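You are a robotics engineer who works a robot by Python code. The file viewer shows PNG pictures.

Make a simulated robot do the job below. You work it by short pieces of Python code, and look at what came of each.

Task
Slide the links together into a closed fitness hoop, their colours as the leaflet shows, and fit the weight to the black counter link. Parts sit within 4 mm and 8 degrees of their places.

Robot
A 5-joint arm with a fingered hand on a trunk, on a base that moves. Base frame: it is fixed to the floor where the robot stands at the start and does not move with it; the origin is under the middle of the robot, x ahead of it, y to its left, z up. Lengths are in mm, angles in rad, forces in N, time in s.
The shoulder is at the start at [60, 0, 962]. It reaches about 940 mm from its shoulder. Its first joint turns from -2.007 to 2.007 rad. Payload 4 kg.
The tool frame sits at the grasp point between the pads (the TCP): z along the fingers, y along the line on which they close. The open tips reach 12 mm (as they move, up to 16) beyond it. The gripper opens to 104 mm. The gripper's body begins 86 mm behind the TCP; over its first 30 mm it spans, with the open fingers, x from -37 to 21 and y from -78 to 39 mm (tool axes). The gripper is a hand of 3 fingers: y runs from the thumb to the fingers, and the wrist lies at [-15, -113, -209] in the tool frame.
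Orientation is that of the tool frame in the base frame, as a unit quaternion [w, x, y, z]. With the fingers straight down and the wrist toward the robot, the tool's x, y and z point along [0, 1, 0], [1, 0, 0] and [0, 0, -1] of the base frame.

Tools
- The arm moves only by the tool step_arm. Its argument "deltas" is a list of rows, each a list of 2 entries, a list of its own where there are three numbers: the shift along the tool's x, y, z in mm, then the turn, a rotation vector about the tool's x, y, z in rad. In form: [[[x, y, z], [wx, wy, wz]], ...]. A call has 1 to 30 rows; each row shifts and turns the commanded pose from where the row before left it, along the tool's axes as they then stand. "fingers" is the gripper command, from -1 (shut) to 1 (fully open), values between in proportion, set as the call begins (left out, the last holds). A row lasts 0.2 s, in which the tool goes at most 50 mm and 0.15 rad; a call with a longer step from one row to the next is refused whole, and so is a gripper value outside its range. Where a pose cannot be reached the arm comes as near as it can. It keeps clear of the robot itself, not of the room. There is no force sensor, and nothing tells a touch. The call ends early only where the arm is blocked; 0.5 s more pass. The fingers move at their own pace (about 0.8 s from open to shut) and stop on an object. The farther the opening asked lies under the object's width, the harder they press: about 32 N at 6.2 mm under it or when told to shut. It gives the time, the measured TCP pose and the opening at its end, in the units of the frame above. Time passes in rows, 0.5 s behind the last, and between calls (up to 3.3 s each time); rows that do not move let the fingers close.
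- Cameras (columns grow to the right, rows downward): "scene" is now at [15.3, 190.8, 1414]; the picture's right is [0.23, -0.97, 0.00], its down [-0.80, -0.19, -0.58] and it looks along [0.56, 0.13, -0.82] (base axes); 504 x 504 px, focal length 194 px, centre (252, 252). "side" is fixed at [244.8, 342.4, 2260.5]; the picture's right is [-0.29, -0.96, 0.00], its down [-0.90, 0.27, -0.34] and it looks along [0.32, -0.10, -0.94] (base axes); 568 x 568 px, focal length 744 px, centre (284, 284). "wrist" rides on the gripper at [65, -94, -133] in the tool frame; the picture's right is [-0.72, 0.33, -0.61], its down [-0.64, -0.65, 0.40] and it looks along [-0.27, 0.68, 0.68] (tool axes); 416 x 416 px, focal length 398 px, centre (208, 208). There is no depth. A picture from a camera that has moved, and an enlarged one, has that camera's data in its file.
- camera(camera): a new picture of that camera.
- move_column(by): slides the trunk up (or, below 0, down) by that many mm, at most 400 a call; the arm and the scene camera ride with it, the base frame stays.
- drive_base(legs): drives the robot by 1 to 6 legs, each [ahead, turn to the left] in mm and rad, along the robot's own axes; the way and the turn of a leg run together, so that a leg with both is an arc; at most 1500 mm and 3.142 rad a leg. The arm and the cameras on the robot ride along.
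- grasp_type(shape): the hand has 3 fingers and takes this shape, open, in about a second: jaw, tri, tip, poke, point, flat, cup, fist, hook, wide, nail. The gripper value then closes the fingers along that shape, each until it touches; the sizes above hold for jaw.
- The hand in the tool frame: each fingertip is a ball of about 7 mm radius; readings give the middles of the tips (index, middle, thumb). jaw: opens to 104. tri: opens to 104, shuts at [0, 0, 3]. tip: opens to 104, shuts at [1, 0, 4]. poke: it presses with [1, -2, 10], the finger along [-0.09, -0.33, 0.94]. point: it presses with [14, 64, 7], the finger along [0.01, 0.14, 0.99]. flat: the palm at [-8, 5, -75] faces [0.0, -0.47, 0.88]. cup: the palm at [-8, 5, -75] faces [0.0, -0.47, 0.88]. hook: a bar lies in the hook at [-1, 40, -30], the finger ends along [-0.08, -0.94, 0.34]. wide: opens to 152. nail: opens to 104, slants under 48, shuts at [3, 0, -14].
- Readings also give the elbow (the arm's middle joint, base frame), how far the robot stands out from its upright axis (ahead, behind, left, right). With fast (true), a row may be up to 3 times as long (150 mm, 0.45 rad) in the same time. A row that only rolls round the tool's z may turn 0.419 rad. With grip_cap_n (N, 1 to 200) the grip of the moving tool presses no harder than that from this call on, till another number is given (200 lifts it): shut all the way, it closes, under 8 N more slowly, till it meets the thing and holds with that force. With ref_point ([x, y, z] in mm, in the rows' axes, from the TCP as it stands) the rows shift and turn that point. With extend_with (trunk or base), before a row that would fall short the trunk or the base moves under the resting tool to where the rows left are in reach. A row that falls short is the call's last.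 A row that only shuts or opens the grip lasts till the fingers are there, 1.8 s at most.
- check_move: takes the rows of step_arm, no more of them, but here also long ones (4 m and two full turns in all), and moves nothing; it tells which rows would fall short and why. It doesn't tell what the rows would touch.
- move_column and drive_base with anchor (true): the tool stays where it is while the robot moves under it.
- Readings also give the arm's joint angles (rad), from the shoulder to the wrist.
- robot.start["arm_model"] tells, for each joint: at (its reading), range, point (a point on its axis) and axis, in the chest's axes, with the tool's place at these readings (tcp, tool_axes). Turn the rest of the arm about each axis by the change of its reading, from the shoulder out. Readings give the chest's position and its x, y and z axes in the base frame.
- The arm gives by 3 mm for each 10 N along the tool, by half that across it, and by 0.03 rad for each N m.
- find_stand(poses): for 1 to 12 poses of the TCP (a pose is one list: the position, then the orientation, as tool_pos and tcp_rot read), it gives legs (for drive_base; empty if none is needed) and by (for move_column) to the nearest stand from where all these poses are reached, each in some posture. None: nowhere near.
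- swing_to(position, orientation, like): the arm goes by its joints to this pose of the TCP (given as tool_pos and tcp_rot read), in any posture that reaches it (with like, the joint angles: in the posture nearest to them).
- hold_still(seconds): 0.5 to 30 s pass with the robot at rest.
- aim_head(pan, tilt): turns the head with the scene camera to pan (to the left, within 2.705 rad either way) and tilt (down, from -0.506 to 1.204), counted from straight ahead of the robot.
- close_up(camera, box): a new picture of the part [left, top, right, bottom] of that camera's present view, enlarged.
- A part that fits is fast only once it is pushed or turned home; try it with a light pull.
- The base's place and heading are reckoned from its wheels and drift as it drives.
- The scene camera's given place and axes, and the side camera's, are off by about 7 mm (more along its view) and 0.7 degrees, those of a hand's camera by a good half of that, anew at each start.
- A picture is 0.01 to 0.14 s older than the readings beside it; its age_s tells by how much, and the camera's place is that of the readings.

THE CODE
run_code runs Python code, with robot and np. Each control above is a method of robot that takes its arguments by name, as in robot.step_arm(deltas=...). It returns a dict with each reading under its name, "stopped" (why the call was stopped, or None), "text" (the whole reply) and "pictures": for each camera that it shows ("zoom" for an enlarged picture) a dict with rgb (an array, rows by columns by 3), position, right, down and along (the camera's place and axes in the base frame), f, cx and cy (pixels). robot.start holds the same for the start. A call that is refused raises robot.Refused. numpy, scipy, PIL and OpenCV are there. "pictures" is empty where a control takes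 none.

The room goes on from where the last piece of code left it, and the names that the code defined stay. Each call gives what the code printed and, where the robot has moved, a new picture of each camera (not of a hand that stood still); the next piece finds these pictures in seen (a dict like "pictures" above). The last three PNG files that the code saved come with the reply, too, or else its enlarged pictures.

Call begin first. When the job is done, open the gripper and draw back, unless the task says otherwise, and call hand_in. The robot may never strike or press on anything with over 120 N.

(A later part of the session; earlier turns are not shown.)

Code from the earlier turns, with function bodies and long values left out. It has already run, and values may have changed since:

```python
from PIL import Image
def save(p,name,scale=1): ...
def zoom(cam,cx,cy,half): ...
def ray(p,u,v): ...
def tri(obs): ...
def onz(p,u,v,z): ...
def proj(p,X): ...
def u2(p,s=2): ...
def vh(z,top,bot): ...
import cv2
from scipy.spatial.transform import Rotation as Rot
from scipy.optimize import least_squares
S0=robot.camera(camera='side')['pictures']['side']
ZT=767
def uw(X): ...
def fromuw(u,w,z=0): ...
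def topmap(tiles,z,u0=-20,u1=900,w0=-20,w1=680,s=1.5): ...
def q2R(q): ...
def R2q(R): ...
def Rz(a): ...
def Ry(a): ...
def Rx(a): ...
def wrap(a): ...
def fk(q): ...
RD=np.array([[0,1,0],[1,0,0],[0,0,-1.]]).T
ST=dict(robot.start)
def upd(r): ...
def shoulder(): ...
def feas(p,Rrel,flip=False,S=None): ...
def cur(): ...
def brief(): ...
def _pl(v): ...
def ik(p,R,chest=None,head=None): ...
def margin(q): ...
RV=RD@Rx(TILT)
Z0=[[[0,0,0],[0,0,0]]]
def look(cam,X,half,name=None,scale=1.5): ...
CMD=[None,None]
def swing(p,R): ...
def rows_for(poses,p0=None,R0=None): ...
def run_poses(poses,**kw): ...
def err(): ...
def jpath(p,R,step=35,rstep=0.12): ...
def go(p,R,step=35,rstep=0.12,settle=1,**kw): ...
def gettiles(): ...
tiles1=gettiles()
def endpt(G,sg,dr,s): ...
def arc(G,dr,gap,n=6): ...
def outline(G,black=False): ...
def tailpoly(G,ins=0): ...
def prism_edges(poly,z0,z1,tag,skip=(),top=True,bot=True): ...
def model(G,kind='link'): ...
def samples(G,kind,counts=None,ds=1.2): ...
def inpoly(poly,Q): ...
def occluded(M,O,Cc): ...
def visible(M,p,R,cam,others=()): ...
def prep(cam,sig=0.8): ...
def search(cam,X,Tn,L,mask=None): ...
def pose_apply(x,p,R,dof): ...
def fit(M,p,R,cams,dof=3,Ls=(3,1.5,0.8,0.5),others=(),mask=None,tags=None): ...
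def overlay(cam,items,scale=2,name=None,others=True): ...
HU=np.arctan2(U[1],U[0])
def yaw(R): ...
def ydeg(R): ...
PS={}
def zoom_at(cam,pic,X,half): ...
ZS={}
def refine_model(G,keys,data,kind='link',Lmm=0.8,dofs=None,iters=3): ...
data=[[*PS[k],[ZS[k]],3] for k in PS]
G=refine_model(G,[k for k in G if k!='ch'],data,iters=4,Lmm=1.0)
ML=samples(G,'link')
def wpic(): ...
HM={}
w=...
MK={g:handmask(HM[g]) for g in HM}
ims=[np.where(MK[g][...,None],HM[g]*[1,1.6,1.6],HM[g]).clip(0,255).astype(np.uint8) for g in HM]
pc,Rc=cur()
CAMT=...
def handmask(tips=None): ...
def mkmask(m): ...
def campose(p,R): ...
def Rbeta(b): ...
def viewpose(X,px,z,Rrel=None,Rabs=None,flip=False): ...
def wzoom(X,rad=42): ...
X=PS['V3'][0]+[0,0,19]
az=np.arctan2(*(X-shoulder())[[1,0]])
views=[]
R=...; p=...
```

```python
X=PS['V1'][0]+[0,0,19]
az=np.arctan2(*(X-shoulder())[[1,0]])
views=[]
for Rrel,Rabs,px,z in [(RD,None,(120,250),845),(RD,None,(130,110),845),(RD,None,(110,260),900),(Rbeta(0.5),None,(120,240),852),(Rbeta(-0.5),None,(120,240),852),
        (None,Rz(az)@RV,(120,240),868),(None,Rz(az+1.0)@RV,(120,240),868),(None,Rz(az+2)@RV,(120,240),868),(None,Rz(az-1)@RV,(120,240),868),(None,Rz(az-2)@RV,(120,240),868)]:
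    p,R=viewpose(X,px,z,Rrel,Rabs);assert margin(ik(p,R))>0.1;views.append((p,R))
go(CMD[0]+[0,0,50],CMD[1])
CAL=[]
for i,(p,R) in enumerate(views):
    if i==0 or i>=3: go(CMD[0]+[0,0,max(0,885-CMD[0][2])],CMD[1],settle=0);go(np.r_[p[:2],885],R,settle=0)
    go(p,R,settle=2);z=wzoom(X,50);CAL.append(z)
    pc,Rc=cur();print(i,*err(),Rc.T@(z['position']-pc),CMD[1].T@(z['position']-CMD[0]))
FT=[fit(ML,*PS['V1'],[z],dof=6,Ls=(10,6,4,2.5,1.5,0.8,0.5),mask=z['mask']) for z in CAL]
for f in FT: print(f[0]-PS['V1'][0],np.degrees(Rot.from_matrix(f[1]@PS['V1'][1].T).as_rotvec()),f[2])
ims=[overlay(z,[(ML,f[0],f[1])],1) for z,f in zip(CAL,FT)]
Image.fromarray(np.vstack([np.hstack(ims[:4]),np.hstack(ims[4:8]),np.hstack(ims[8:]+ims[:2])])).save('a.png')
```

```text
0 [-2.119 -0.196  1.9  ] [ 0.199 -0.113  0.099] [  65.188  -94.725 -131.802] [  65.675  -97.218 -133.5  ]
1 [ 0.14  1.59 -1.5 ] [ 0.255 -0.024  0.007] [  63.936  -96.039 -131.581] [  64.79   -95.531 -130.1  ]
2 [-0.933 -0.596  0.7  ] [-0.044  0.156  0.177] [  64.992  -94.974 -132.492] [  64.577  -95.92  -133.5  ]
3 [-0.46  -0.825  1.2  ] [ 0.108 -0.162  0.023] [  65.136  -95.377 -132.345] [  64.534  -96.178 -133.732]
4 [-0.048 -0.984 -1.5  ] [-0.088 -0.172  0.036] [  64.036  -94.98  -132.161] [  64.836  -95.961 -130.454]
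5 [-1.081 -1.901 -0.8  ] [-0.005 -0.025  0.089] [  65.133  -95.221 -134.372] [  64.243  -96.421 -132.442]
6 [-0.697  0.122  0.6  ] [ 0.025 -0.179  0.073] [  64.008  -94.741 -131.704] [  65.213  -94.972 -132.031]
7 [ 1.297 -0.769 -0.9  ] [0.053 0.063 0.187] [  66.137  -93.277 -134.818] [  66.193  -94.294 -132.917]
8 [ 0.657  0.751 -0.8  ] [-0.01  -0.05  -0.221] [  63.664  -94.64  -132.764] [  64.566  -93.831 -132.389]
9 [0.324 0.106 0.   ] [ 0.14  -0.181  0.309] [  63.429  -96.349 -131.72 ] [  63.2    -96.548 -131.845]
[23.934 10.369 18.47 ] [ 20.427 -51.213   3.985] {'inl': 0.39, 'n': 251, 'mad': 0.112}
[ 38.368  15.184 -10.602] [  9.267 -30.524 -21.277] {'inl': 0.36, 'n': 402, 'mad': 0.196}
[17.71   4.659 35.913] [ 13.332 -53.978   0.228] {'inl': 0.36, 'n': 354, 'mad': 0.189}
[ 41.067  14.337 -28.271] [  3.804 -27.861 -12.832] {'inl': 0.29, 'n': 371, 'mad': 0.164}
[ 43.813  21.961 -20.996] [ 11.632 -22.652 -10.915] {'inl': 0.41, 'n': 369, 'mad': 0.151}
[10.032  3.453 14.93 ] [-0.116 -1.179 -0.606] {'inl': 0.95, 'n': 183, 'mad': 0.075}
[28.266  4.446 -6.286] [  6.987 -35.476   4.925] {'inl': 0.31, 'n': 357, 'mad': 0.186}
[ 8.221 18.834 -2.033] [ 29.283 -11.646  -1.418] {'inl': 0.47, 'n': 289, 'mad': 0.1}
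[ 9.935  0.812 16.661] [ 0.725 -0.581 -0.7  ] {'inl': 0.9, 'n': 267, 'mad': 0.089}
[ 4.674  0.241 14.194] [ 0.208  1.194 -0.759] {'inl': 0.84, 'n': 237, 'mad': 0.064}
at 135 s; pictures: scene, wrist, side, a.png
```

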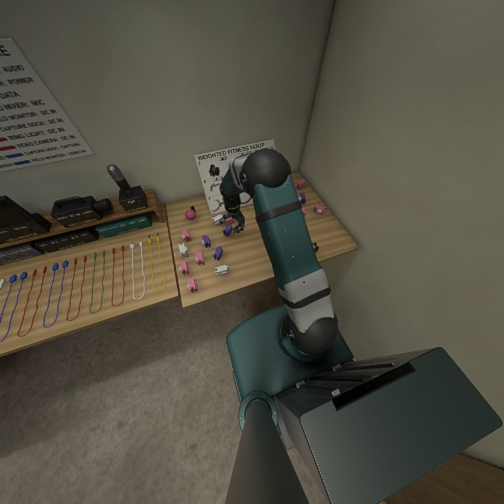

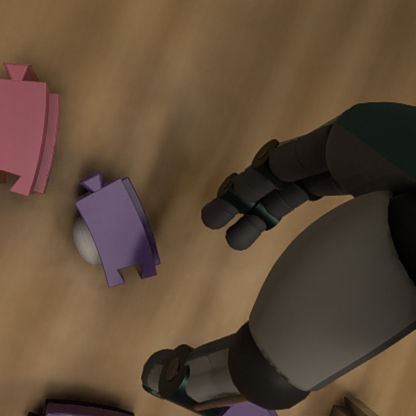

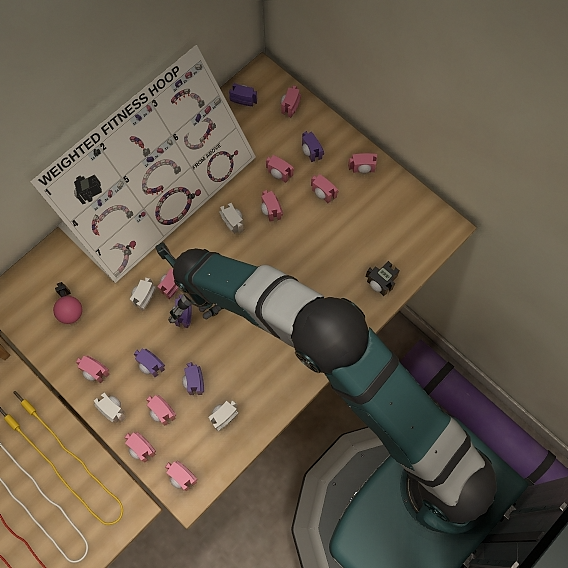

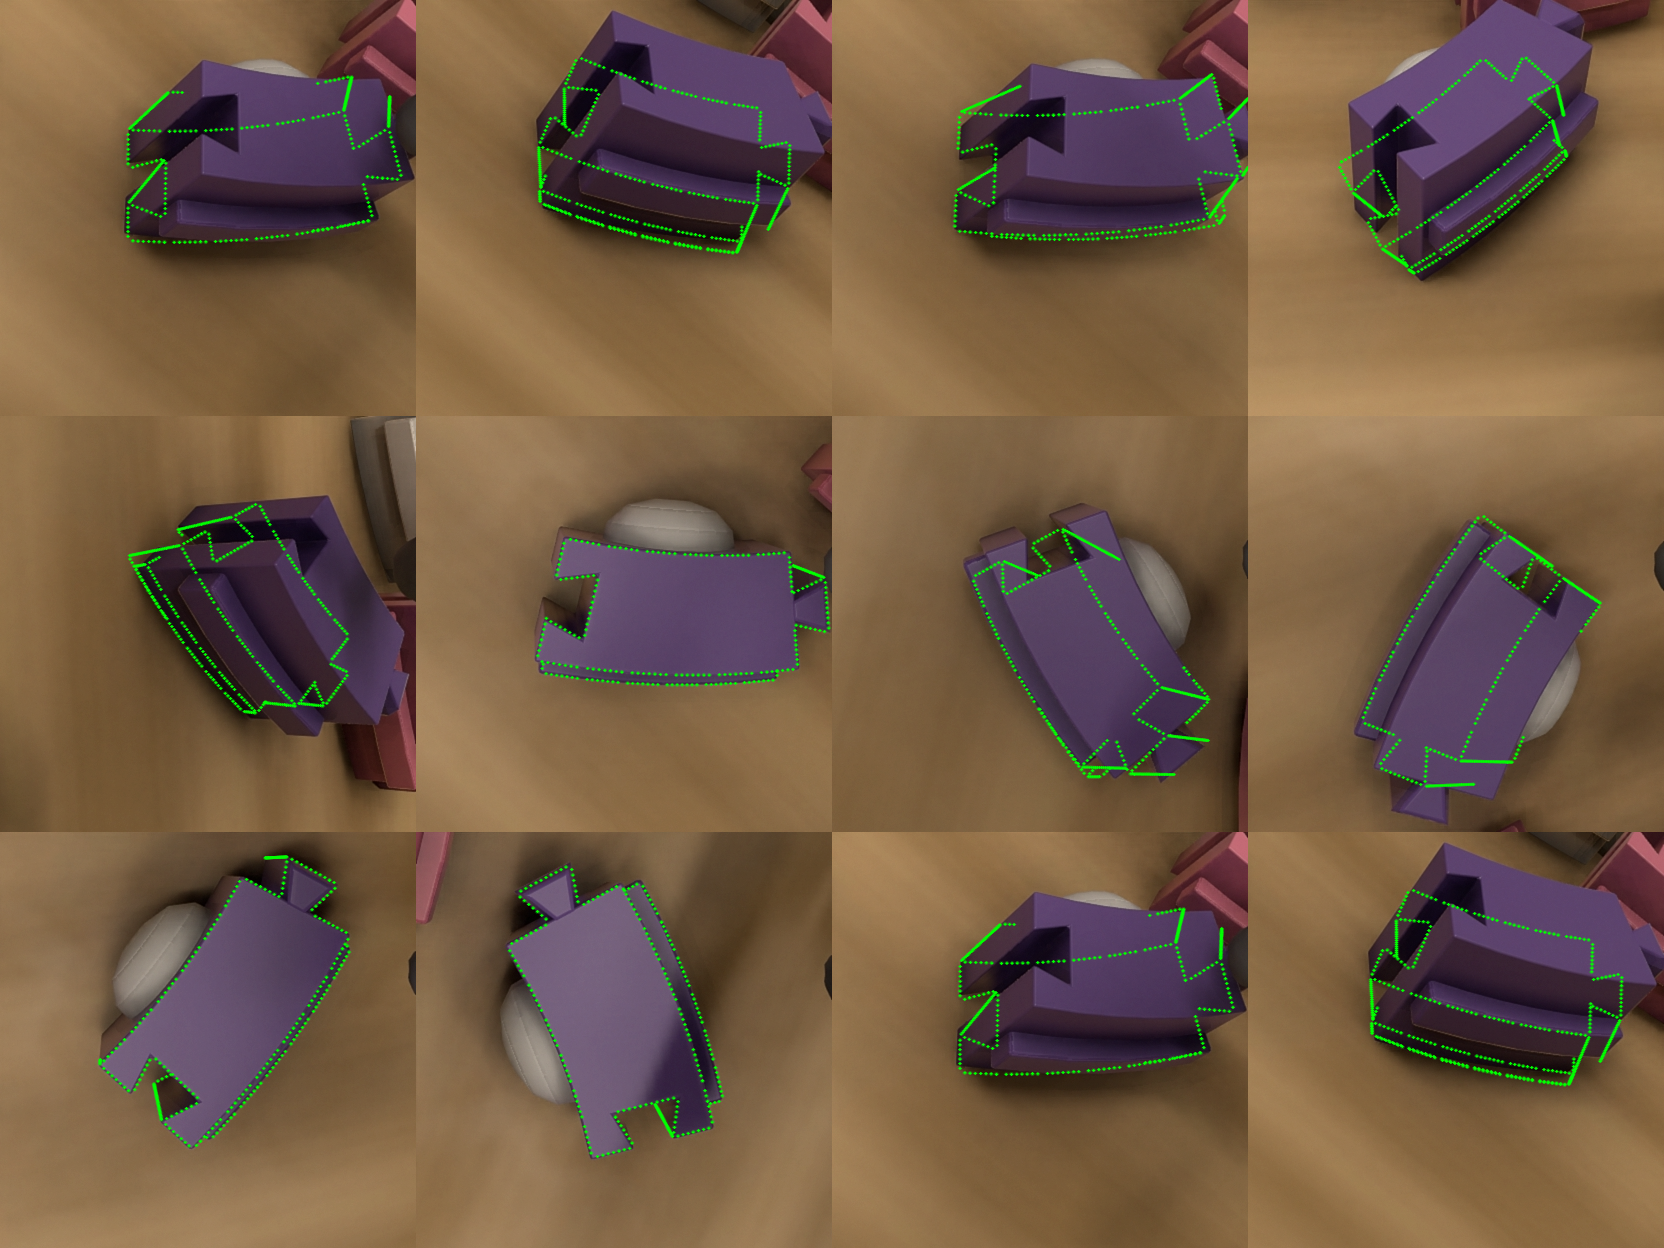

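```python
def orimaps(cam,sig):
    key=('ori',round(sig,1))
    if key not in cam:
        im=prep(cam);gx=cv2.Sobel(im,cv2.CV_32F,1,0)/8;gy=cv2.Sobel(im,cv2.CV_32F,0,1)/8
        a=(gx*gx).sum(2);b=(gx*gy).sum(2);c=(gy*gy).sum(2)
        mag=np.sqrt(a+c);th=0.5*np.arctan2(2*b,a-c);m=np.clip((mag-1.0)/3.0,0,1)
        k=int(2*round(sig*0.6)+1);ker=cv2.getStructuringElement(cv2.MORPH_ELLIPSE,(k,k))
        cam[key]=np.array([cv2.GaussianBlur(cv2.dilate((m*np.cos(th-i*np.pi/12)**16).astype(np.float32),ker),(0,0),sig*0.6) for i in range(12)])
    return cam[key]
def coarse(M,p,R,cam,rng=10,arng=8,st=1.25,ast=3,others=(),mask=None,axes=None,top=1):
    sc=cam['f']/((p-cam['position'])@cam['along']);O=orimaps(cam,max(1.0,0.7*st*sc));h=O.shape[1]
    g=np.arange(-rng,rng+0.01,st) if rng>0 else np.zeros(1);ax=np.eye(3)[:2] if axes is None else axes
    D=np.array([a*ax[0]+b*ax[1] for a in g for b in g]);out=[]
    for da in (np.arange(-arng,arng+0.01,ast) if arng>0 else [0]):
        R2=Rz(np.radians(da))@R;v=visible(M,p,R2,cam,others);X=M['P'][v]@R2.T+p
        q=proj(cam,X);t=proj(cam,X+0.1*M['T'][v]@R2.T)-q;b=np.round((np.arctan2(t[:,1],t[:,0])+np.pi/2)/(np.pi/12)).astype(int)%12
        w=np.linalg.norm(t,axis=1)/(0.1*sc)*np.where(np.char.startswith(M['tag'][v],'btop'),1,0.6)
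        Q=proj(cam,(X[None]+D[:,None]).reshape(-1,3));ok=(Q.min(1)>0)&(Q.max(1)<h-1)
        if mask is not None: ok&=~mask(cam,Q)
        Q=np.clip(Q,0,h-1).astype(int);s=((O[np.tile(b,len(D)),Q[:,1],Q[:,0]]*ok+0.12*~ok).reshape(len(D),-1)*w).sum(1)/w.sum()
        i=s.argmax();out.append((s[i],p+D[i],R2))
    out.sort(key=lambda o:-o[0]);return out[:top] if top>1 else out[0]
ZT_old=ZT;ZR=782.
p0=PS['V1'][0]+[8,1.5,15];FT=[]
for z in CAL:
    s,p1,R1=coarse(ML,p0,PS['V1'][1],z,mask=z['mask'])
    f=fit(ML,p1,R1,[z],dof=3,Ls=(2,),mask=z['mask'])
    f=fit(ML,f[0],f[1],[z],dof=6,Ls=(2,1.2,0.8,0.5),mask=z['mask']);FT.append(f)
    print(round(s,2),f[0]-PS['V1'][0],np.degrees(Rot.from_matrix(f[1]@PS['V1'][1].T).as_rotvec()),f[2])
data=[[f[0],f[1],[z],6] for f,z in zip(FT,CAL)]
G2=refine_model(dict(G),[k for k in G if k not in('ch','Rm','g')],data,iters=3,Lmm=0.6)
ML2=samples(G2,'link')
ims=[overlay(z,[(ML2,d[0],d[1])],1) for z,d in zip(CAL,data)]
Image.fromarray(np.vstack([np.hstack(ims[:4]),np.hstack(ims[4:8])])).save('a.png')
```

```text
0.75 [ 6.473  1.904 17.695] [ 0.405 -0.338 -0.664] {'inl': 0.98, 'n': 394, 'mad': 0.05}
0.79 [ 6.461  2.23  17.418] [ 0.669 -0.701 -0.752] {'inl': 0.93, 'n': 466, 'mad': 0.077}
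0.79 [ 7.558  2.094 18.518] [ 0.39  -0.449 -0.731] {'inl': 0.98, 'n': 427, 'mad': 0.048}
0.87 [ 6.639 -0.2   17.149] [ 0.212 -0.73  -0.934] {'inl': 0.96, 'n': 465, 'mad': 0.065}
0.78 [ 5.892  2.588 16.938] [ 0.436 -0.427 -0.605] {'inl': 0.93, 'n': 445, 'mad': 0.071}
0.8 [10.038  3.412 14.83 ] [-0.165 -1.184 -0.598] {'inl': 0.96, 'n': 182, 'mad': 0.075}
0.84 [ 6.613  5.863 16.461] [ 0.195  0.852 -0.977] {'inl': 0.94, 'n': 205, 'mad': 0.053}
0.83 [ 3.136  4.424 15.54 ] [-0.337  0.916 -0.822] {'inl': 0.96, 'n': 301, 'mad': 0.074}
0.92 [ 9.937  0.817 16.66 ] [ 0.737 -0.593 -0.7  ] {'inl': 0.9, 'n': 267, 'mad': 0.089}
0.92 [ 4.66   0.237 14.142] [ 0.193  1.205 -0.759] {'inl': 0.84, 'n': 237, 'mad': 0.063}
0 0.055 {'Rm': 165.8, 'T': 25.79, 'H': 37.93, 'g': 0.7, 'wm': 8.23, 'wb': 13.85, 'Ls': 8.49, 'wn': 6.92, 'wh': 12.44, 'Lt': 8.09, 'ch': 1.3, 'chz': 2.93, 'rz0': 14.42, 'rz1': 23.4, 'rp': 5.09, 'rg': 2.15}
1 0.054 {'Rm': 165.8, 'T': 25.8, 'H': 37.95, 'g': 0.7, 'wm': 8.22, 'wb': 13.85, 'Ls': 8.51, 'wn': 6.91, 'wh': 12.42, 'Lt': 8.09, 'ch': 1.3, 'chz': 2.96, 'rz0': 14.43, 'rz1': 23.42, 'rp': 5.1, 'rg': 2.14}
2 0.054 {'Rm': 165.8, 'T': 25.79, 'H': 37.94, 'g': 0.7, 'wm': 8.23, 'wb': 13.83, 'Ls': 8.5, 'wn': 6.91, 'wh': 12.43, 'Lt': 8.1, 'ch': 1.3, 'chz': 2.96, 'rz0': 14.44, 'rz1': 23.42, 'rp': 5.1, 'rg': 2.14}
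at 135 s; pictures: a.png
```

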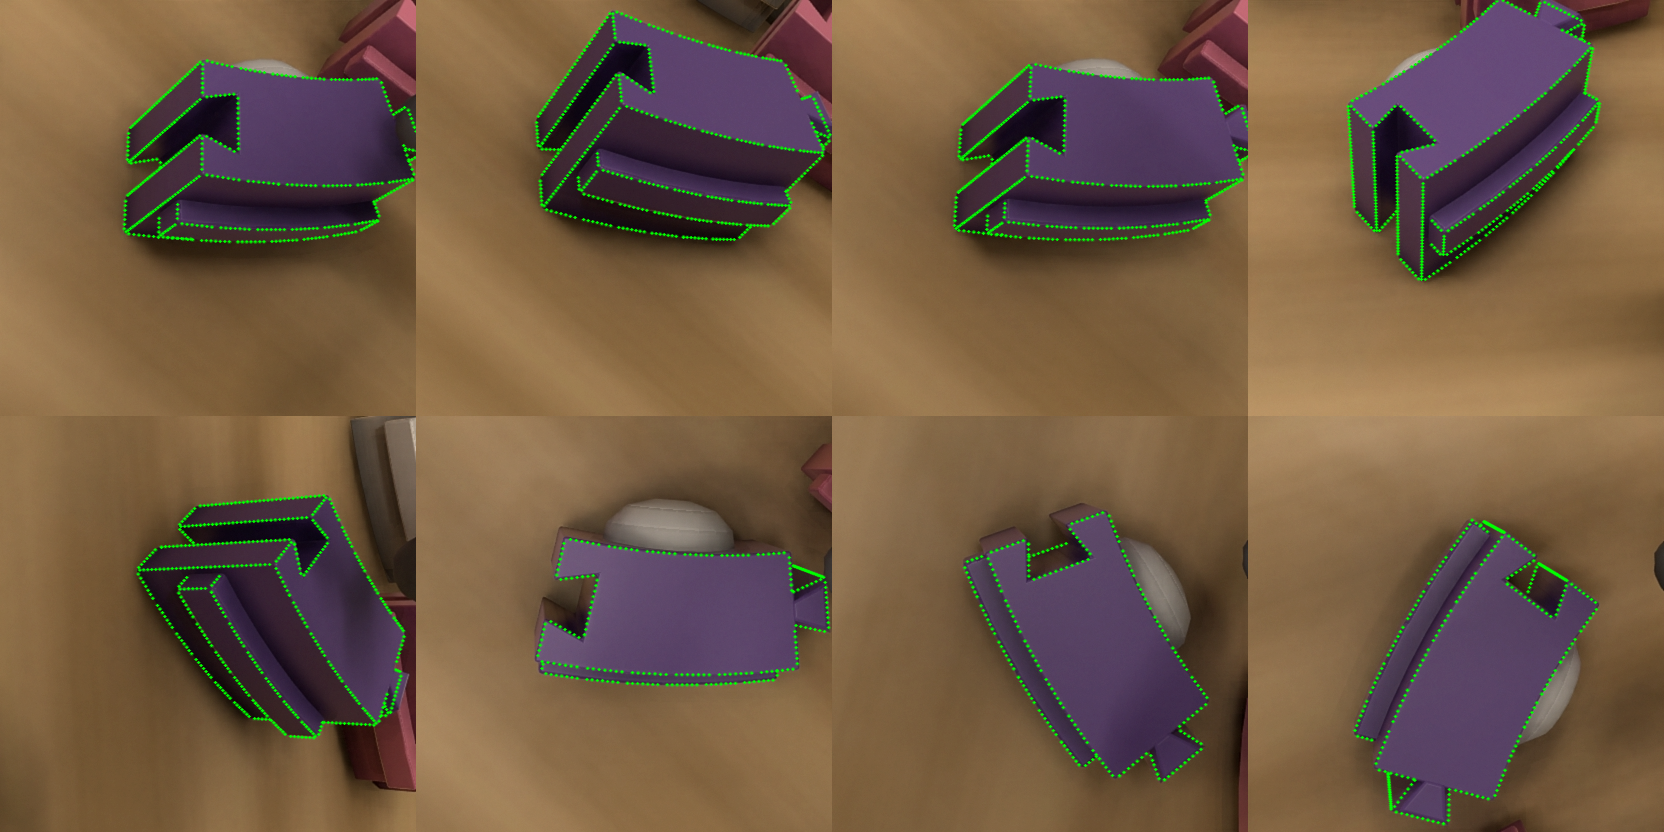

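```python
G.update(G2);ML=samples(G,'link')
def camR(c): 
    M=np.array([c['right'],c['down'],c['along']]).T;u,s,vt=np.linalg.svd(M);return u@vt
Rct=camR(CAMT)
OB=[(camR(z).T@(d[0]+d[1]@[0,0,25]-z['position']),camR(z).T@d[1]) for z,d in zip(CAL,data)]
def src(z,name):
    if name=='cam': return np.array(z['position']),camR(z)
    if name=='joints':
        p,R=fk(z['q']);Rc=np.array(ST['chest axes']).T;p=Rc@p+ST['chest position'];R=Rc@R
    else: p,R=z[name]
    return p+R@CAMT['position'],R@Rct
for name in ('cam','tool','cmd','joints'):
  for fs in (0,1):
    def res(x):
        o=[]
        for z,(t,Rl),i in zip(CAL,OB,range(99)):
            pc,Rc=src(z,name);pc=pc+Rc@x[:3];Rc=Rc@Rot.from_rotvec(x[3:6]).as_matrix()
            e=Rc.T@(pc+Rc@t*(1+fs*x[10])-x[6:9]);er=Rot.from_matrix(Rc@Rl@Rz(x[9]).T).as_rotvec()
            o.append(np.r_[e*[1,1,0.6 if i<5 else 0.3],np.degrees(er)*([1,1,2] if i>=5 else [2,2,2])])
        return np.r_[np.concatenate(o),x[10]*1e-3]
    s=least_squares(res,np.r_[np.zeros(6),data[0][0]+[0,0,25],yaw(data[0][1]),0])
    print(name,s.x[:3],np.degrees(s.x[3:6]),s.x[6:9]-[0,0,25],s.x[10].round(4),'rms',np.sqrt((s.fun[:-1].reshape(-1,6)**2).mean(0)))
    if name=='cam': print(s.fun[:-1].reshape(-1,6)); globals()['HE%d'%fs]=s.x
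```

```text
cam [-2.308 -1.011  3.035] [-0.616 -0.299 -0.099] [754.895 412.16  779.405] 0.0 rms [0.443 0.602 0.355 0.559 0.68  0.255]
[[ 0.04   0.019 -0.443  0.175  0.137  0.09 ]
 [-0.774  0.328  0.416  0.877 -0.465 -0.109]
 [ 0.828 -0.055 -0.403  0.117 -0.061 -0.062]
 [-0.135 -0.293 -0.286  0.567 -0.282  0.24 ]
 [ 0.052  1.058  0.293  0.124 -0.737 -0.441]
 [-0.139 -0.112  0.392 -0.69  -0.651  0.452]
 [ 0.233 -0.318 -0.15  -0.318  0.761 -0.375]
 [-0.147 -0.818  0.088 -0.39   0.282 -0.03 ]
 [ 0.549 -0.774 -0.09   0.757  0.175  0.152]
 [-0.506  0.965  0.607  0.821  1.627  0.082]]
cam [-2.02  -1.126  1.632] [-0.625 -0.294 -0.089] [754.937 412.189 779.563] 0.0055 rms [0.424 0.592 0.357 0.559 0.681 0.256]
[[ 0.06   0.103 -0.531  0.175  0.139  0.087]
 [-0.754 -0.087  0.495  0.878 -0.463 -0.112]
 [ 0.743  0.096 -0.31   0.117 -0.059 -0.065]
 [-0.129 -0.217 -0.25   0.57  -0.267  0.241]
 [ 0.046  1.086  0.198  0.136 -0.741 -0.442]
 [-0.132 -0.088  0.384 -0.697 -0.655  0.454]
 [ 0.228 -0.297 -0.164 -0.318  0.753 -0.373]
 [-0.153 -0.81   0.075 -0.383  0.277 -0.028]
 [ 0.572 -0.753 -0.102  0.75   0.178  0.154]
 [-0.481  0.967  0.601  0.821  1.635  0.083]]
tool [-2.339 -0.133  3.26 ] [-0.759 -0.194 -0.204] [755.759 411.874 779.489] 0.0 rms [0.526 0.679 0.541 0.575 0.697 0.271]
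tool [-2.965  0.129  6.333] [-0.738 -0.205 -0.227] [755.667 411.811 779.142] -0.012 rms [0.542 0.571 0.543 0.574 0.693 0.271]
cmd [-2.935  0.423  2.444] [-0.591 -0.258 -0.382] [755.322 412.247 779.431] 0.0 rms [0.448 0.466 0.48  0.472 0.701 0.261]
cmd [-2.86   0.392  2.079] [-0.594 -0.256 -0.379] [755.333 412.255 779.472] 0.0014 rms [0.447 0.467 0.478 0.472 0.702 0.261]
joints [-2.46  -0.107  3.349] [-0.59  -0.301 -0.511] [754.056 413.982 780.238] 0.0 rms [0.297 0.382 0.34  0.53  0.647 0.253]
joints [-2.577 -0.059  3.921] [-0.586 -0.303 -0.515] [754.039 413.97  780.174] -0.0022 rms [0.295 0.381 0.336 0.53  0.647 0.253]
at 135 s; pictures: none, as the robot has not moved
```

```python
name='joints';fs=0
def res(x):
    o=[]
    for z,(t,Rl),i in zip(CAL,OB,range(99)):
        pc,Rc=src(z,name);pc=pc+Rc@x[:3];Rc=Rc@Rot.from_rotvec(x[3:6]).as_matrix()
        e=Rc.T@(pc+Rc@t-x[6:9]);er=Rot.from_matrix(Rc@Rl@Rz(x[9]).T).as_rotvec()
        o.append(np.r_[e*[1,1,0.6 if i<5 else 0.3],np.degrees(er)*([0.5,0.5,2] if i>=5 else [2,2,2])])
    return np.concatenate(o)
s=least_squares(res,np.r_[np.zeros(6),data[0][0]+[0,0,25],yaw(data[0][1])]);print(s.x[:3],np.degrees(s.x[3:6]),s.x[6:9]-[0,0,25])
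CP=CAMT['position']+Rct@s.x[:3];CR=Rct@Rot.from_rotvec(s.x[3:6]).as_matrix()
CAMT=dict(CAMT,position=CP,right=CR[:,0],down=CR[:,1],along=CR[:,2])
ZT=780.
def chestR(): return Rot.from_matrix(np.array(ST['chest axes']).T).as_matrix()
def jcur():
    p,R=fk(ST['joint angles']);Rc=chestR();return Rc@p+ST['chest position'],Rc@R
def wzoom(X=None,rad=45):
    pj,Rj=jcur();c=campose(pj,Rj)
    if X is None: z=wpic()
    else:
        sc=398.5/((X-c['position'])@c['along']);z=zoom_at('wrist',dict(c,rgb=np.zeros((416,416,3))),X,min(208,rad*sc))
    z.update({k:c[k] for k in('position','right','down','along')})
    z['name']='wrist';z['mask']=mkmask(handmask());z['tool']=(pj,Rj);z['q']=np.array(ST['joint angles'])
    return z
def tilt(R): return np.degrees(Rot.from_matrix(Rz(-yaw(R))@R).as_rotvec()[:2])
def wmeasure(M,p,R,rng=6,arng=6,dof=4,others=(),z=None,rad=47):
    z=wzoom(p+R@[0,0,22],rad) if z is None else z
    s,p1,R1=coarse(M,p,R,z,rng=rng,arng=arng,mask=z['mask'],others=others)
    f=fit(M,p1,R1,[z],dof=min(dof,4),Ls=(1.5,0.8),mask=z['mask'],others=others)
    f=fit(M,f[0],f[1],[z],dof=dof,Ls=(0.8,0.5),mask=z['mask'],others=others)
    f[2]['s']=round(float(s),2);return f+(z,)
def lift(z=885):
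    if CMD[0][2]<z-1: go(np.r_[CMD[0][:2],z],CMD[1],settle=0)
def column(by):
    r=upd(robot.move_column(by=by));CMD[0]=CMD[0]+[0,0,by];return r
def approx_true(X):
    c=S0['position'];X=X+[0,0,38];X=c+(X-c)*(c[2]-(ZT+38))/(c[2]-X[2]);return X-[0,0,38]
off=s.x[6:9]-[0,0,25]-approx_true(PS['V1'][0]);print(off)
lift();column(60)
WM={};ims=[]
for k in ['V2','P7','P9','P10','W3','P4','P2','W1','P1']:
    X=approx_true(PS[k][0])+off*[1,1,0]
    p,R=viewpose(X+[0,0,19],(120,240),868,RD)
    go(p,R,settle=2)
    f=wmeasure(ML,X,Rz(np.radians(-0.7))@PS[k][1],rng=10,dof=6);WM[k]=f
    print(k,f[0]-X,f[0][2].round(1),round(ydeg(f[1])-ydeg(PS[k][1]),2),tilt(f[1]),f[2],(jcur()[0]-CMD[0]));ims.append(overlay(f[3],[(ML,f[0],f[1])],1))
Image.fromarray(np.vstack([np.hstack(ims[:3]),np.hstack(ims[3:6]),np.hstack(ims[6:])])).save('a.png')
```

```text
[-2.381 -0.347  3.388] [-0.65  -0.324 -0.509] [754.057 413.981 780.206]
[10.066  4.965  0.206]
V2 [ 3.363  0.04  -0.959] 779.0 -0.37 [-0.048  0.135] {'inl': 0.93, 'n': 359, 'mad': 0.096, 's': 0.88} [ 0.33   0.395 -1.15 ]
P7 [ 4.093  0.206 -1.196] 778.8 -0.44 [-0.115  0.011] {'inl': 0.93, 'n': 363, 'mad': 0.062, 's': 0.9} [-0.897  1.621 -0.791]
P9 [ 3.542  1.919 -0.827] 779.2 -0.7 [-0.041 -0.211] {'inl': 0.94, 'n': 380, 'mad': 0.069, 's': 0.85} [ 1.8    0.665 -0.478]
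P10 [ 1.123  2.551 -1.35 ] 778.7 -0.57 [-0.112 -0.221] {'inl': 0.95, 'n': 380, 'mad': 0.062, 's': 0.88} [ 0.28   0.8   -0.888]
W3 [ 0.792  1.164 -1.053] 778.9 -0.47 [0.128 0.072] {'inl': 0.98, 'n': 393, 'mad': 0.058, 's': 0.89} [-0.379  2.793  1.342]
P4 [-3.756 -5.539 -1.374] 778.6 -0.68 [-0.234 -0.099] {'inl': 0.94, 'n': 382, 'mad': 0.055, 's': 0.83} [-0.491  1.536 -0.977]
P2 [-1.902 -4.977 -0.934] 779.1 -0.54 [-0.139 -0.033] {'inl': 0.96, 'n': 373, 'mad': 0.071, 's': 0.89} [-1.297  1.116 -0.496]
W1 [-0.833 -4.331 -1.303] 778.7 -0.59 [0.123 0.104] {'inl': 0.91, 'n': 361, 'mad': 0.056, 's': 0.86} [-2.335  1.819 -1.674]
P1 [ 1.27  -2.452 -1.509] 778.5 -0.58 [-0.098  0.007] {'inl': 0.98, 'n': 405, 'mad': 0.059, 's': 0.9} [-1.206 -0.059 -1.119]
at 155 s; pictures: scene, wrist, side, a.png
```

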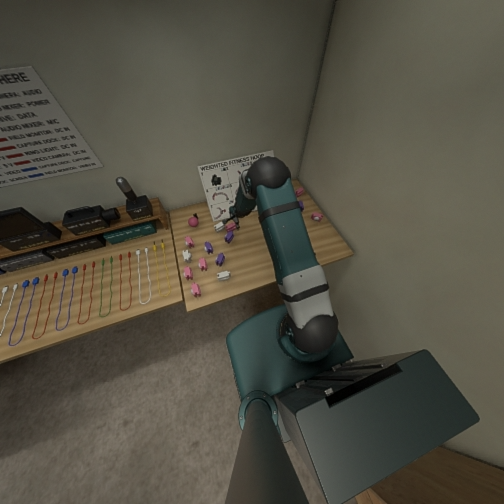

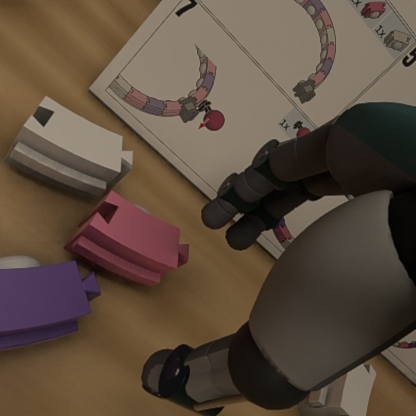

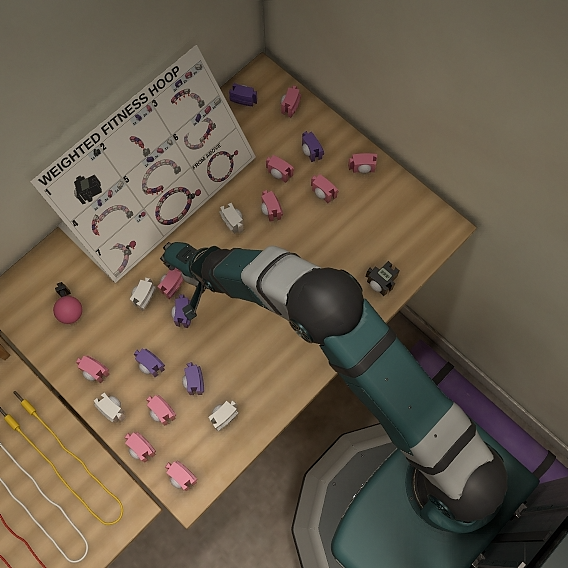

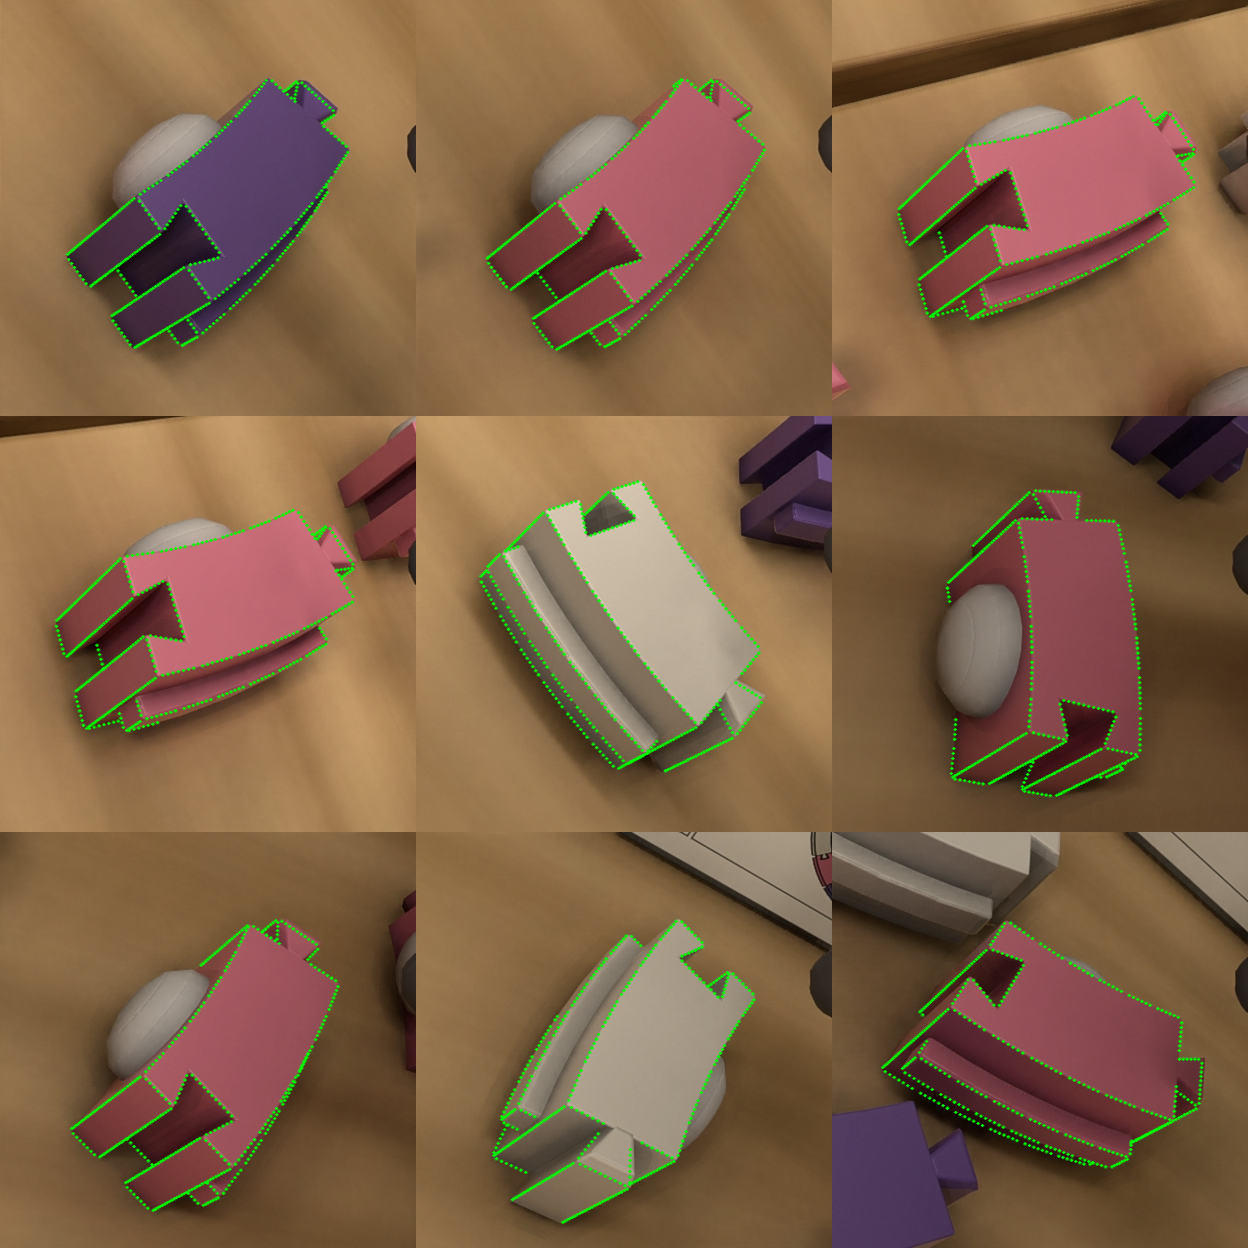

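```python
ZT=778.9
SC0=dict(position=np.array(S0['position']),R=camR(S0))
kp=np.array([[0,20,38],[0,-20,38.]])
def sidecam(x,base):
    R=Rot.from_rotvec(x[3:6]).as_matrix()@SC0['R'];return dict(base,position=SC0['position']+x[:3],right=R[:,0],down=R[:,1],along=R[:,2])
def res(x):
    c=sidecam(x,S0);o=[]
    for k,f in WM.items():
        p=np.r_[f[0][:2],ZT];o.append(((proj(c,kp@Rz(yaw(f[1])).T+p)-proj(S0,kp@PS[k][1].T+PS[k][0]))*2).ravel())
    return np.r_[np.concatenate(o),x[:3]/20]
s=least_squares(res,np.zeros(6),x_scale=[1,1,1,.001,.001,.001]);SX=s.x;print(SX[:3],np.degrees(SX[3:]),s.fun.std(),abs(s.fun).max())
def fixside(c):
    c=sidecam(SX,c);c['name']='side';c.pop('flt',None);return c
SF=fixside(S0)
A=onz(SF,188.5,528.5,ZT);B=onz(SF,477.5,227.5,ZT);C=onz(SF,266,54,ZT)
U=(B-A);U[2]=0;U/=np.linalg.norm(U);Wd=np.array([-U[1],U[0],0]);HU=np.arctan2(U[1],U[0]);print(A,uw(B),uw(C),HU,'shoulder',uw(shoulder()))
print('leaflet',uw(onz(SF,116,281,ZT)),uw(onz(SF,255,157,ZT)))
LK={}
for k in PS:
    X=onz(SF,*proj(S0,PS[k][0]+[0,0,38])[0],ZT+38)-[0,0,38];z=fixside(ZS[k])
    sc,p1,R1=coarse(ML,X,Rz(np.radians(-1.2))@PS[k][1],z,rng=5,arng=4,st=0.8,ast=2)
    f=fit(ML,p1,R1,[z],Ls=(1.2,0.6));LK[k]=f[:2];print(k,uw(f[0]),ydeg(f[1]),f[2],(f[0]-WM[k][0])[:2] if k in WM else '')
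def szoom(X,half=47.3): return fixside(zoom_at('side',SF,X,half))
go(fromuw(450,200,880),feas(fromuw(450,200,880),RD))
G.update(bw=15.,bx=39.,bLs=8.2)
MB=samples(G,'black')
X=onz(SF,378,278,ZT+38)-[0,0,38]
zb=szoom(X+[0,0,19])
sc,p1,R1=coarse(MB,X,Rz(HU),zb,rng=12,arng=9);f=fit(MB,p1,R1,[zb],Ls=(2,1.2,0.6));print(uw(f[0]),ydeg(f[1]),f[2])
overlay(zb,[(MB,f[0],f[1])],2,'a.png');LK['B']=f[:2]
```

```text
[13.744  1.028  5.766] [ 0.331  0.192 -0.748] 0.3828451194149254 0.7848270143815625
[343.89  513.957 778.9  ] [866.156   0.   ] [866.978 646.502] -1.0766496904413532 shoulder [ 349.296 -277.689]
leaflet [236.972 473.823] [652.841 470.56 ]
P1 [311.562 378.153] -76.81 {'inl': 0.83, 'n': 453, 'mad': 0.11} [ 0.63  -0.212]
P2 [584.83  350.328] -24.18 {'inl': 0.87, 'n': 397, 'mad': 0.106} [0.075 0.179]
P3 [664.196 401.188] 9.34 {'inl': 0.88, 'n': 390, 'mad': 0.136} 
P4 [696.221 296.842] 0.28 {'inl': 0.83, 'n': 390, 'mad': 0.113} [0.034 0.557]
P5 [803.901 277.748] 45.03 {'inl': 0.88, 'n': 330, 'mad': 0.093} 
P6 [802.902 502.904] -65.91 {'inl': 0.9, 'n': 407, 'mad': 0.079} 
P7 [ 78.143 356.723] 11.32 {'inl': 0.92, 'n': 375, 'mad': 0.086} [ 0.34  -0.069]
P8 [116.722 197.28 ] -3.29 {'inl': 0.8, 'n': 362, 'mad': 0.118} 
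P9 [ 39.572 173.693] -0.21 {'inl': 0.86, 'n': 361, 'mad': 0.101} [-0.62   0.279]
P10 [57.888 76.586] 2.71 {'inl': 0.9, 'n': 362, 'mad': 0.119} [0.484 0.282]
V1 [284.929 314.241] -47.17 {'inl': 0.86, 'n': 406, 'mad': 0.091} 
V2 [165.976 284.635] 3.92 {'inl': 0.89, 'n': 381, 'mad': 0.136} [-0.722 -0.219]
V3 [202.961 194.246] -35.04 {'inl': 0.93, 'n': 359, 'mad': 0.114} 
V4 [752.866 387.138] -19.43 {'inl': 0.96, 'n': 423, 'mad': 0.099} 
V5 [739.229 595.918] -152.07 {'inl': 0.87, 'n': 395, 'mad': 0.141} 
W1 [505.54  393.851] 166.2 {'inl': 0.86, 'n': 386, 'mad': 0.093} [ 0.482 -0.198]
W2 [253.736 402.031] -70.76 {'inl': 0.87, 'n': 452, 'mad': 0.14} 
W3 [193.973 101.996] -93.21 {'inl': 0.9, 'n': 387, 'mad': 0.085} [-0.275  0.034]
W4 [ 49.029 275.72 ] -177.62 {'inl': 0.95, 'n': 361, 'mad': 0.081} 
[614.155  62.184] -8.55 {'inl': 0.08, 'n': 496, 'mad': 0.069}
at 157 s; pictures: scene, wrist, side, a.png
```

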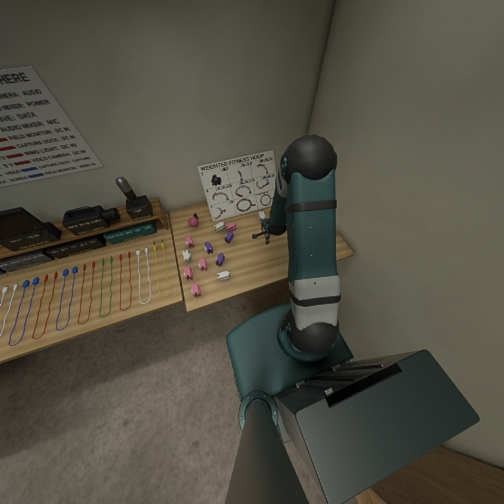

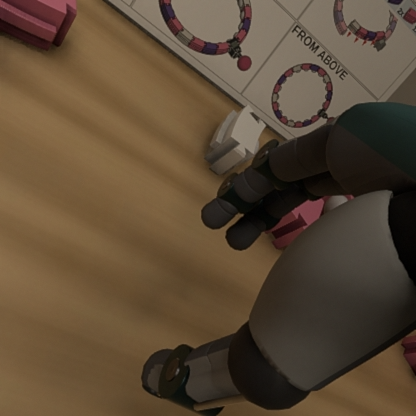

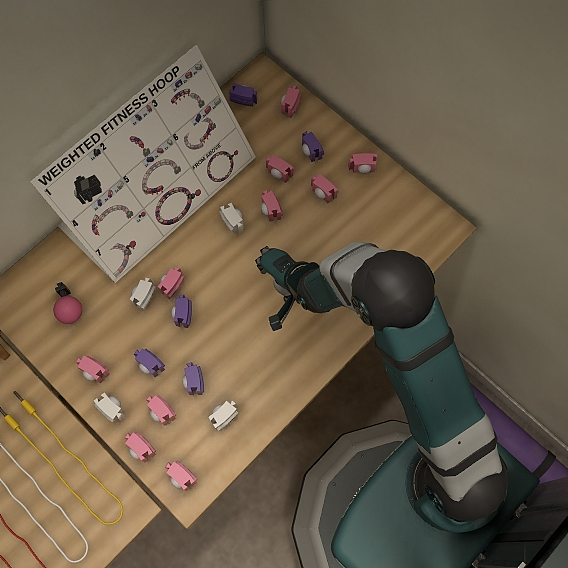

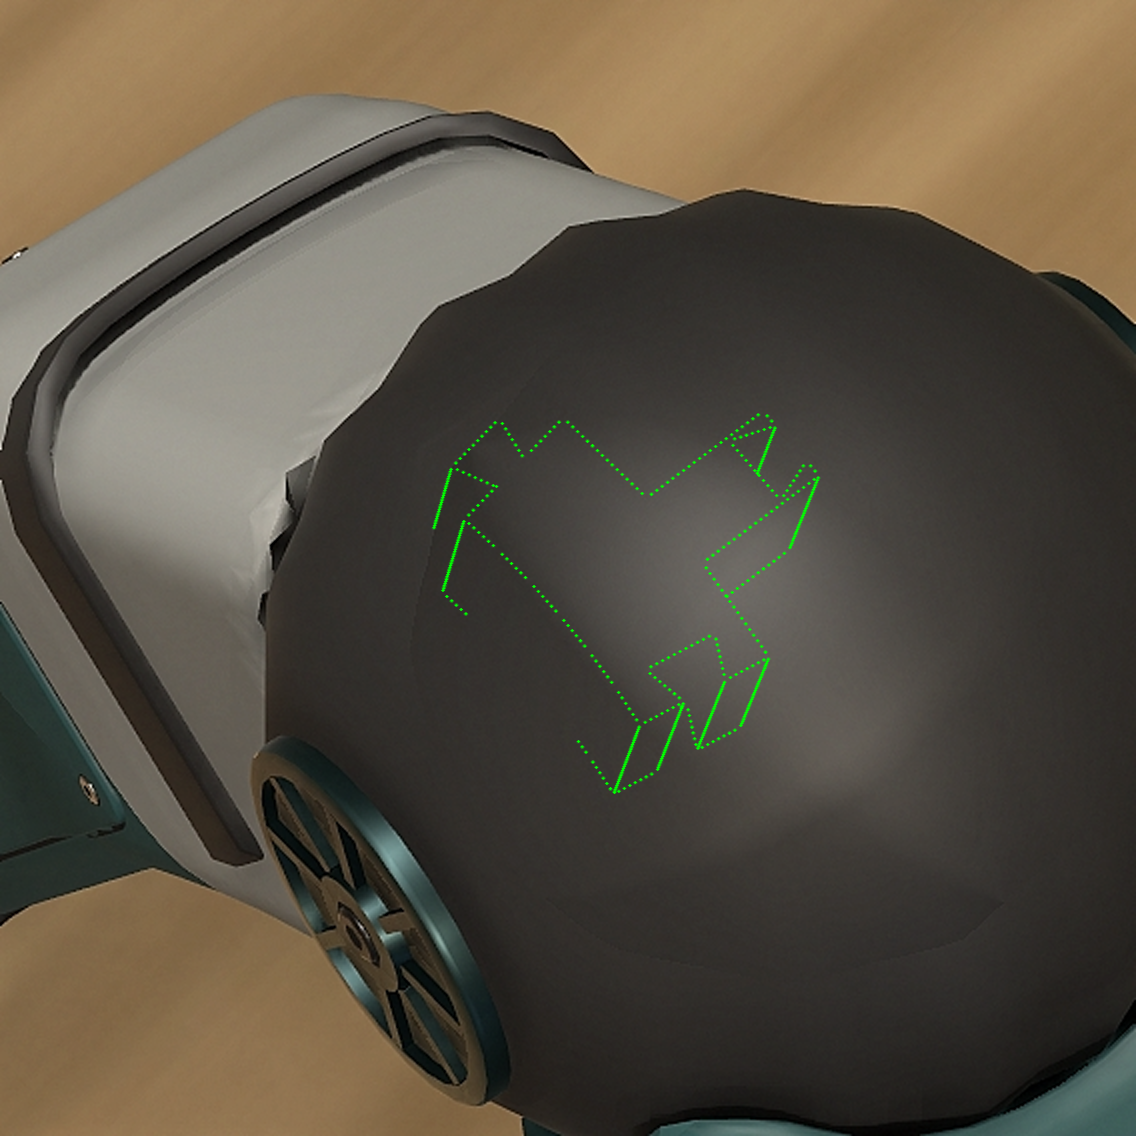

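```python
p=fromuw(330,130,880);go(p,feas(p,RD))
zb=szoom(X+[0,0,19])
pts=[(479,277),(580,364),(360,325),(302,411),(482,521),(541,482),(516,309),(543,332),(483,325),(530,364)]
def jerr():
    p,R=jcur();return np.r_[p-CMD[0],np.degrees(Rot.from_matrix(R@CMD[1].T).as_rotvec())]
print(jerr())
for d in [(0,0,0),(0,0,0),(0.5,0,0),(0.5,0,0),(0.5,0,0),(0.5,0,0),(0.5,0,0),(0.5,0,0),(-0.5,0,0),(-0.5,0,0),(-0.5,0,0),(-0.5,0,0),(-1,0,0),(0,1,0),(0,1,0),(0,-1,0),(0,-1,0),(0,0,-5),(0,0,-5),(0,0,-5),(0,0,-5),(0,0,5),(0,0,5)]:
    p=CMD[0]+U*d[0]+Wd*d[1]+[0,0,d[2]];go(p,feas(p,RD),settle=0);e=jerr();print(d,np.array([e[:3]@U,e[:3]@Wd,e[2]]).round(2),e[3:].round(2),ST['joint angles'],(np.array(ST['joint angles'])-ik(*CMD))[[0,1,3,5,6]]*1000)
sc,p1,R1=coarse(MB,X,Rz(HU),zb,rng=12,arng=9);f=fit(MB,p1,R1,[zb],Ls=(2,1.2,0.6));print(uw(f[0]),ydeg(f[1]),f[2])
overlay(zb,[(MB,f[0],f[1])],2,'a.png');LK['B']=f[:2]
```

```text
[-1.692 -0.261 -0.849 -0.054  0.221 -0.041]
(0, 0, 0) [-1.37  0.15 -0.47] [ 0.12 -0.    0.06] [-0.016, 0.565, 0.0, 2.452, 0.0, -0.522, 0.003] [ 0.396  2.226 -0.421 -2.81   2.344]
(0, 0, 0) [-1.34  0.21 -0.51] [0.12 0.   0.05] [-0.016, 0.565, 0.0, 2.452, 0.0, -0.522, 0.003] [ 0.47   2.297 -0.679 -2.623  2.475]
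(0.5, 0, 0) [-1.83  0.21 -0.52] [0.11 0.   0.11] [-0.016, 0.565, 0.0, 2.452, 0.0, -0.522, 0.003] [-0.802  2.316 -0.747 -2.575  2.606]
(0.5, 0, 0) [-2.33  0.23 -0.49] [ 0.12 -0.    0.18] [-0.016, 0.565, 0.0, 2.452, 0.0, -0.522, 0.003] [-2.028  2.336 -0.818 -2.523  2.606]
(0.5, 0, 0) [-1.15 -0.82 -0.89] [0.03 0.08 0.07] [-0.012, 0.565, 0.0, 2.454, 0.0, -0.522, 0.002] [ 0.746  2.355  1.113 -2.473  1.606]
(0.5, 0, 0) [-1.65 -0.82 -0.89] [0.03 0.08 0.14] [-0.012, 0.565, 0.0, 2.454, 0.0, -0.522, 0.002] [-0.48   2.374  1.046 -2.424  1.606]
(0.5, 0, 0) [-2.15 -0.82 -0.89] [0.03 0.08 0.21] [-0.012, 0.565, 0.0, 2.454, 0.0, -0.522, 0.002] [-1.706  2.392  0.98  -2.377  1.606]
(0.5, 0, 0) [-1.29 -0.29 -1.38] [-0.09  0.02  0.29] [-0.009, 0.567, 0.0, 2.452, 0.0, -0.522, -0.002] [ 0.067  4.41  -1.084 -2.331 -2.394]
(-0.5, 0, 0) [-1.27 -0.97 -1.5 ] [-0.03  0.05  0.19] [-0.01, 0.567, 0.0, 2.454, 0.0, -0.524, 0.0] [ 0.294  4.392  0.98  -4.377 -0.394]
(-0.5, 0, 0) [-1.65 -0.98 -1.48] [0.03 0.08 0.14] [-0.012, 0.567, 0.0, 2.454, 0.0, -0.524, 0.002] [-0.48   4.374  1.046 -4.424  1.606]
(-0.5, 0, 0) [-1.15 -0.98 -1.48] [0.03 0.08 0.07] [-0.012, 0.567, 0.0, 2.454, 0.0, -0.524, 0.002] [ 0.746  4.355  1.113 -4.473  1.606]
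(-0.5, 0, 0) [-2.32 -0.52 -1.9 ] [0.06 0.1  0.18] [-0.016, 0.569, 0.0, 2.452, 0.0, -0.524, 0.003] [-2.028  6.336 -0.818 -4.523  2.606]
(-1, 0, 0) [-1.36 -0.27 -0.7 ] [0.06 0.1  0.04] [-0.016, 0.565, 0.0, 2.452, 0.0, -0.52, 0.003] [ 0.259  2.221 -0.404 -0.822  2.737]
(0, 1, 0) [-1.4  -0.51 -1.18] [ 0.09  0.19 -0.04] [-0.016, 0.567, 0.0, 2.449, 0.0, -0.518, 0.005] [ 0.441  3.44  -0.601 -0.844  4.477]
(0, 1, 0) [-1.36  0.48 -0.53] [0.11 0.   0.04] [-0.016, 0.567, 0.0, 2.445, 0.0, -0.517, 0.003] [ 0.368  2.575 -1.515 -2.065  2.609]
(0, -1, 0) [-1.4  -0.5  -1.16] [ 0.09  0.18 -0.05] [-0.016, 0.567, 0.0, 2.449, 0.0, -0.518, 0.005] [ 0.396  3.438 -0.596 -0.847  4.608]
(0, -1, 0) [-1.26 -0.39 -1.29] [0.07 0.1  0.04] [-0.016, 0.567, 0.0, 2.452, 0.0, -0.522, 0.003] [ 0.721  4.254 -0.525 -2.735  2.369]
(0, 0, -5) [-1.36  0.35 -1.26] [0.08 0.07 0.03] [-0.016, 0.585, 0.0, 2.447, 0.0, -0.536, 0.003] [ 0.24   4.437 -2.459 -1.983  2.924]
(0, 0, -5) [-1.31 -0.68 -1.86] [-0.    0.21  0.04] [-0.016, 0.604, 0.0, 2.443, 0.0, -0.548, 0.003] [ 0.484  5.183 -1.501 -0.688  2.499]
(0, 0, -5) [-0.43 -1.03 -1.26] [ 0.03  0.08 -0.03] [-0.014, 0.621, 0.0, 2.44, 0.0, -0.564, 0.002] [ 2.548  3.798  1.395 -4.199  1.525]
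(0, 0, -5) [-0.46 -0.31 -1.4 ] [-0.01  0.15 -0.03] [-0.014, 0.639, 0.0, 2.433, 0.0, -0.574, 0.002] [ 2.419  3.938 -1.658 -0.285  1.687]
(0, 0, 5) [-1.38  0.44 -1.29] [ 0.12 -0.01  0.04] [-0.016, 0.623, 0.0, 2.436, 0.0, -0.564, 0.003] [ 0.219  5.676 -2.072 -4.609  2.787]
(0, 0, 5) [-1.37 -0.27 -1.75] [ 0.16  0.07 -0.04] [-0.016, 0.606, 0.0, 2.442, 0.0, -0.552, 0.005] [ 0.579  6.747 -0.723 -6.029  4.369]
[620.558  65.806] 0.62 {'inl': 0.49, 'n': 490, 'mad': 0.139}
at 169 s; pictures: scene, wrist, side, a.png
```

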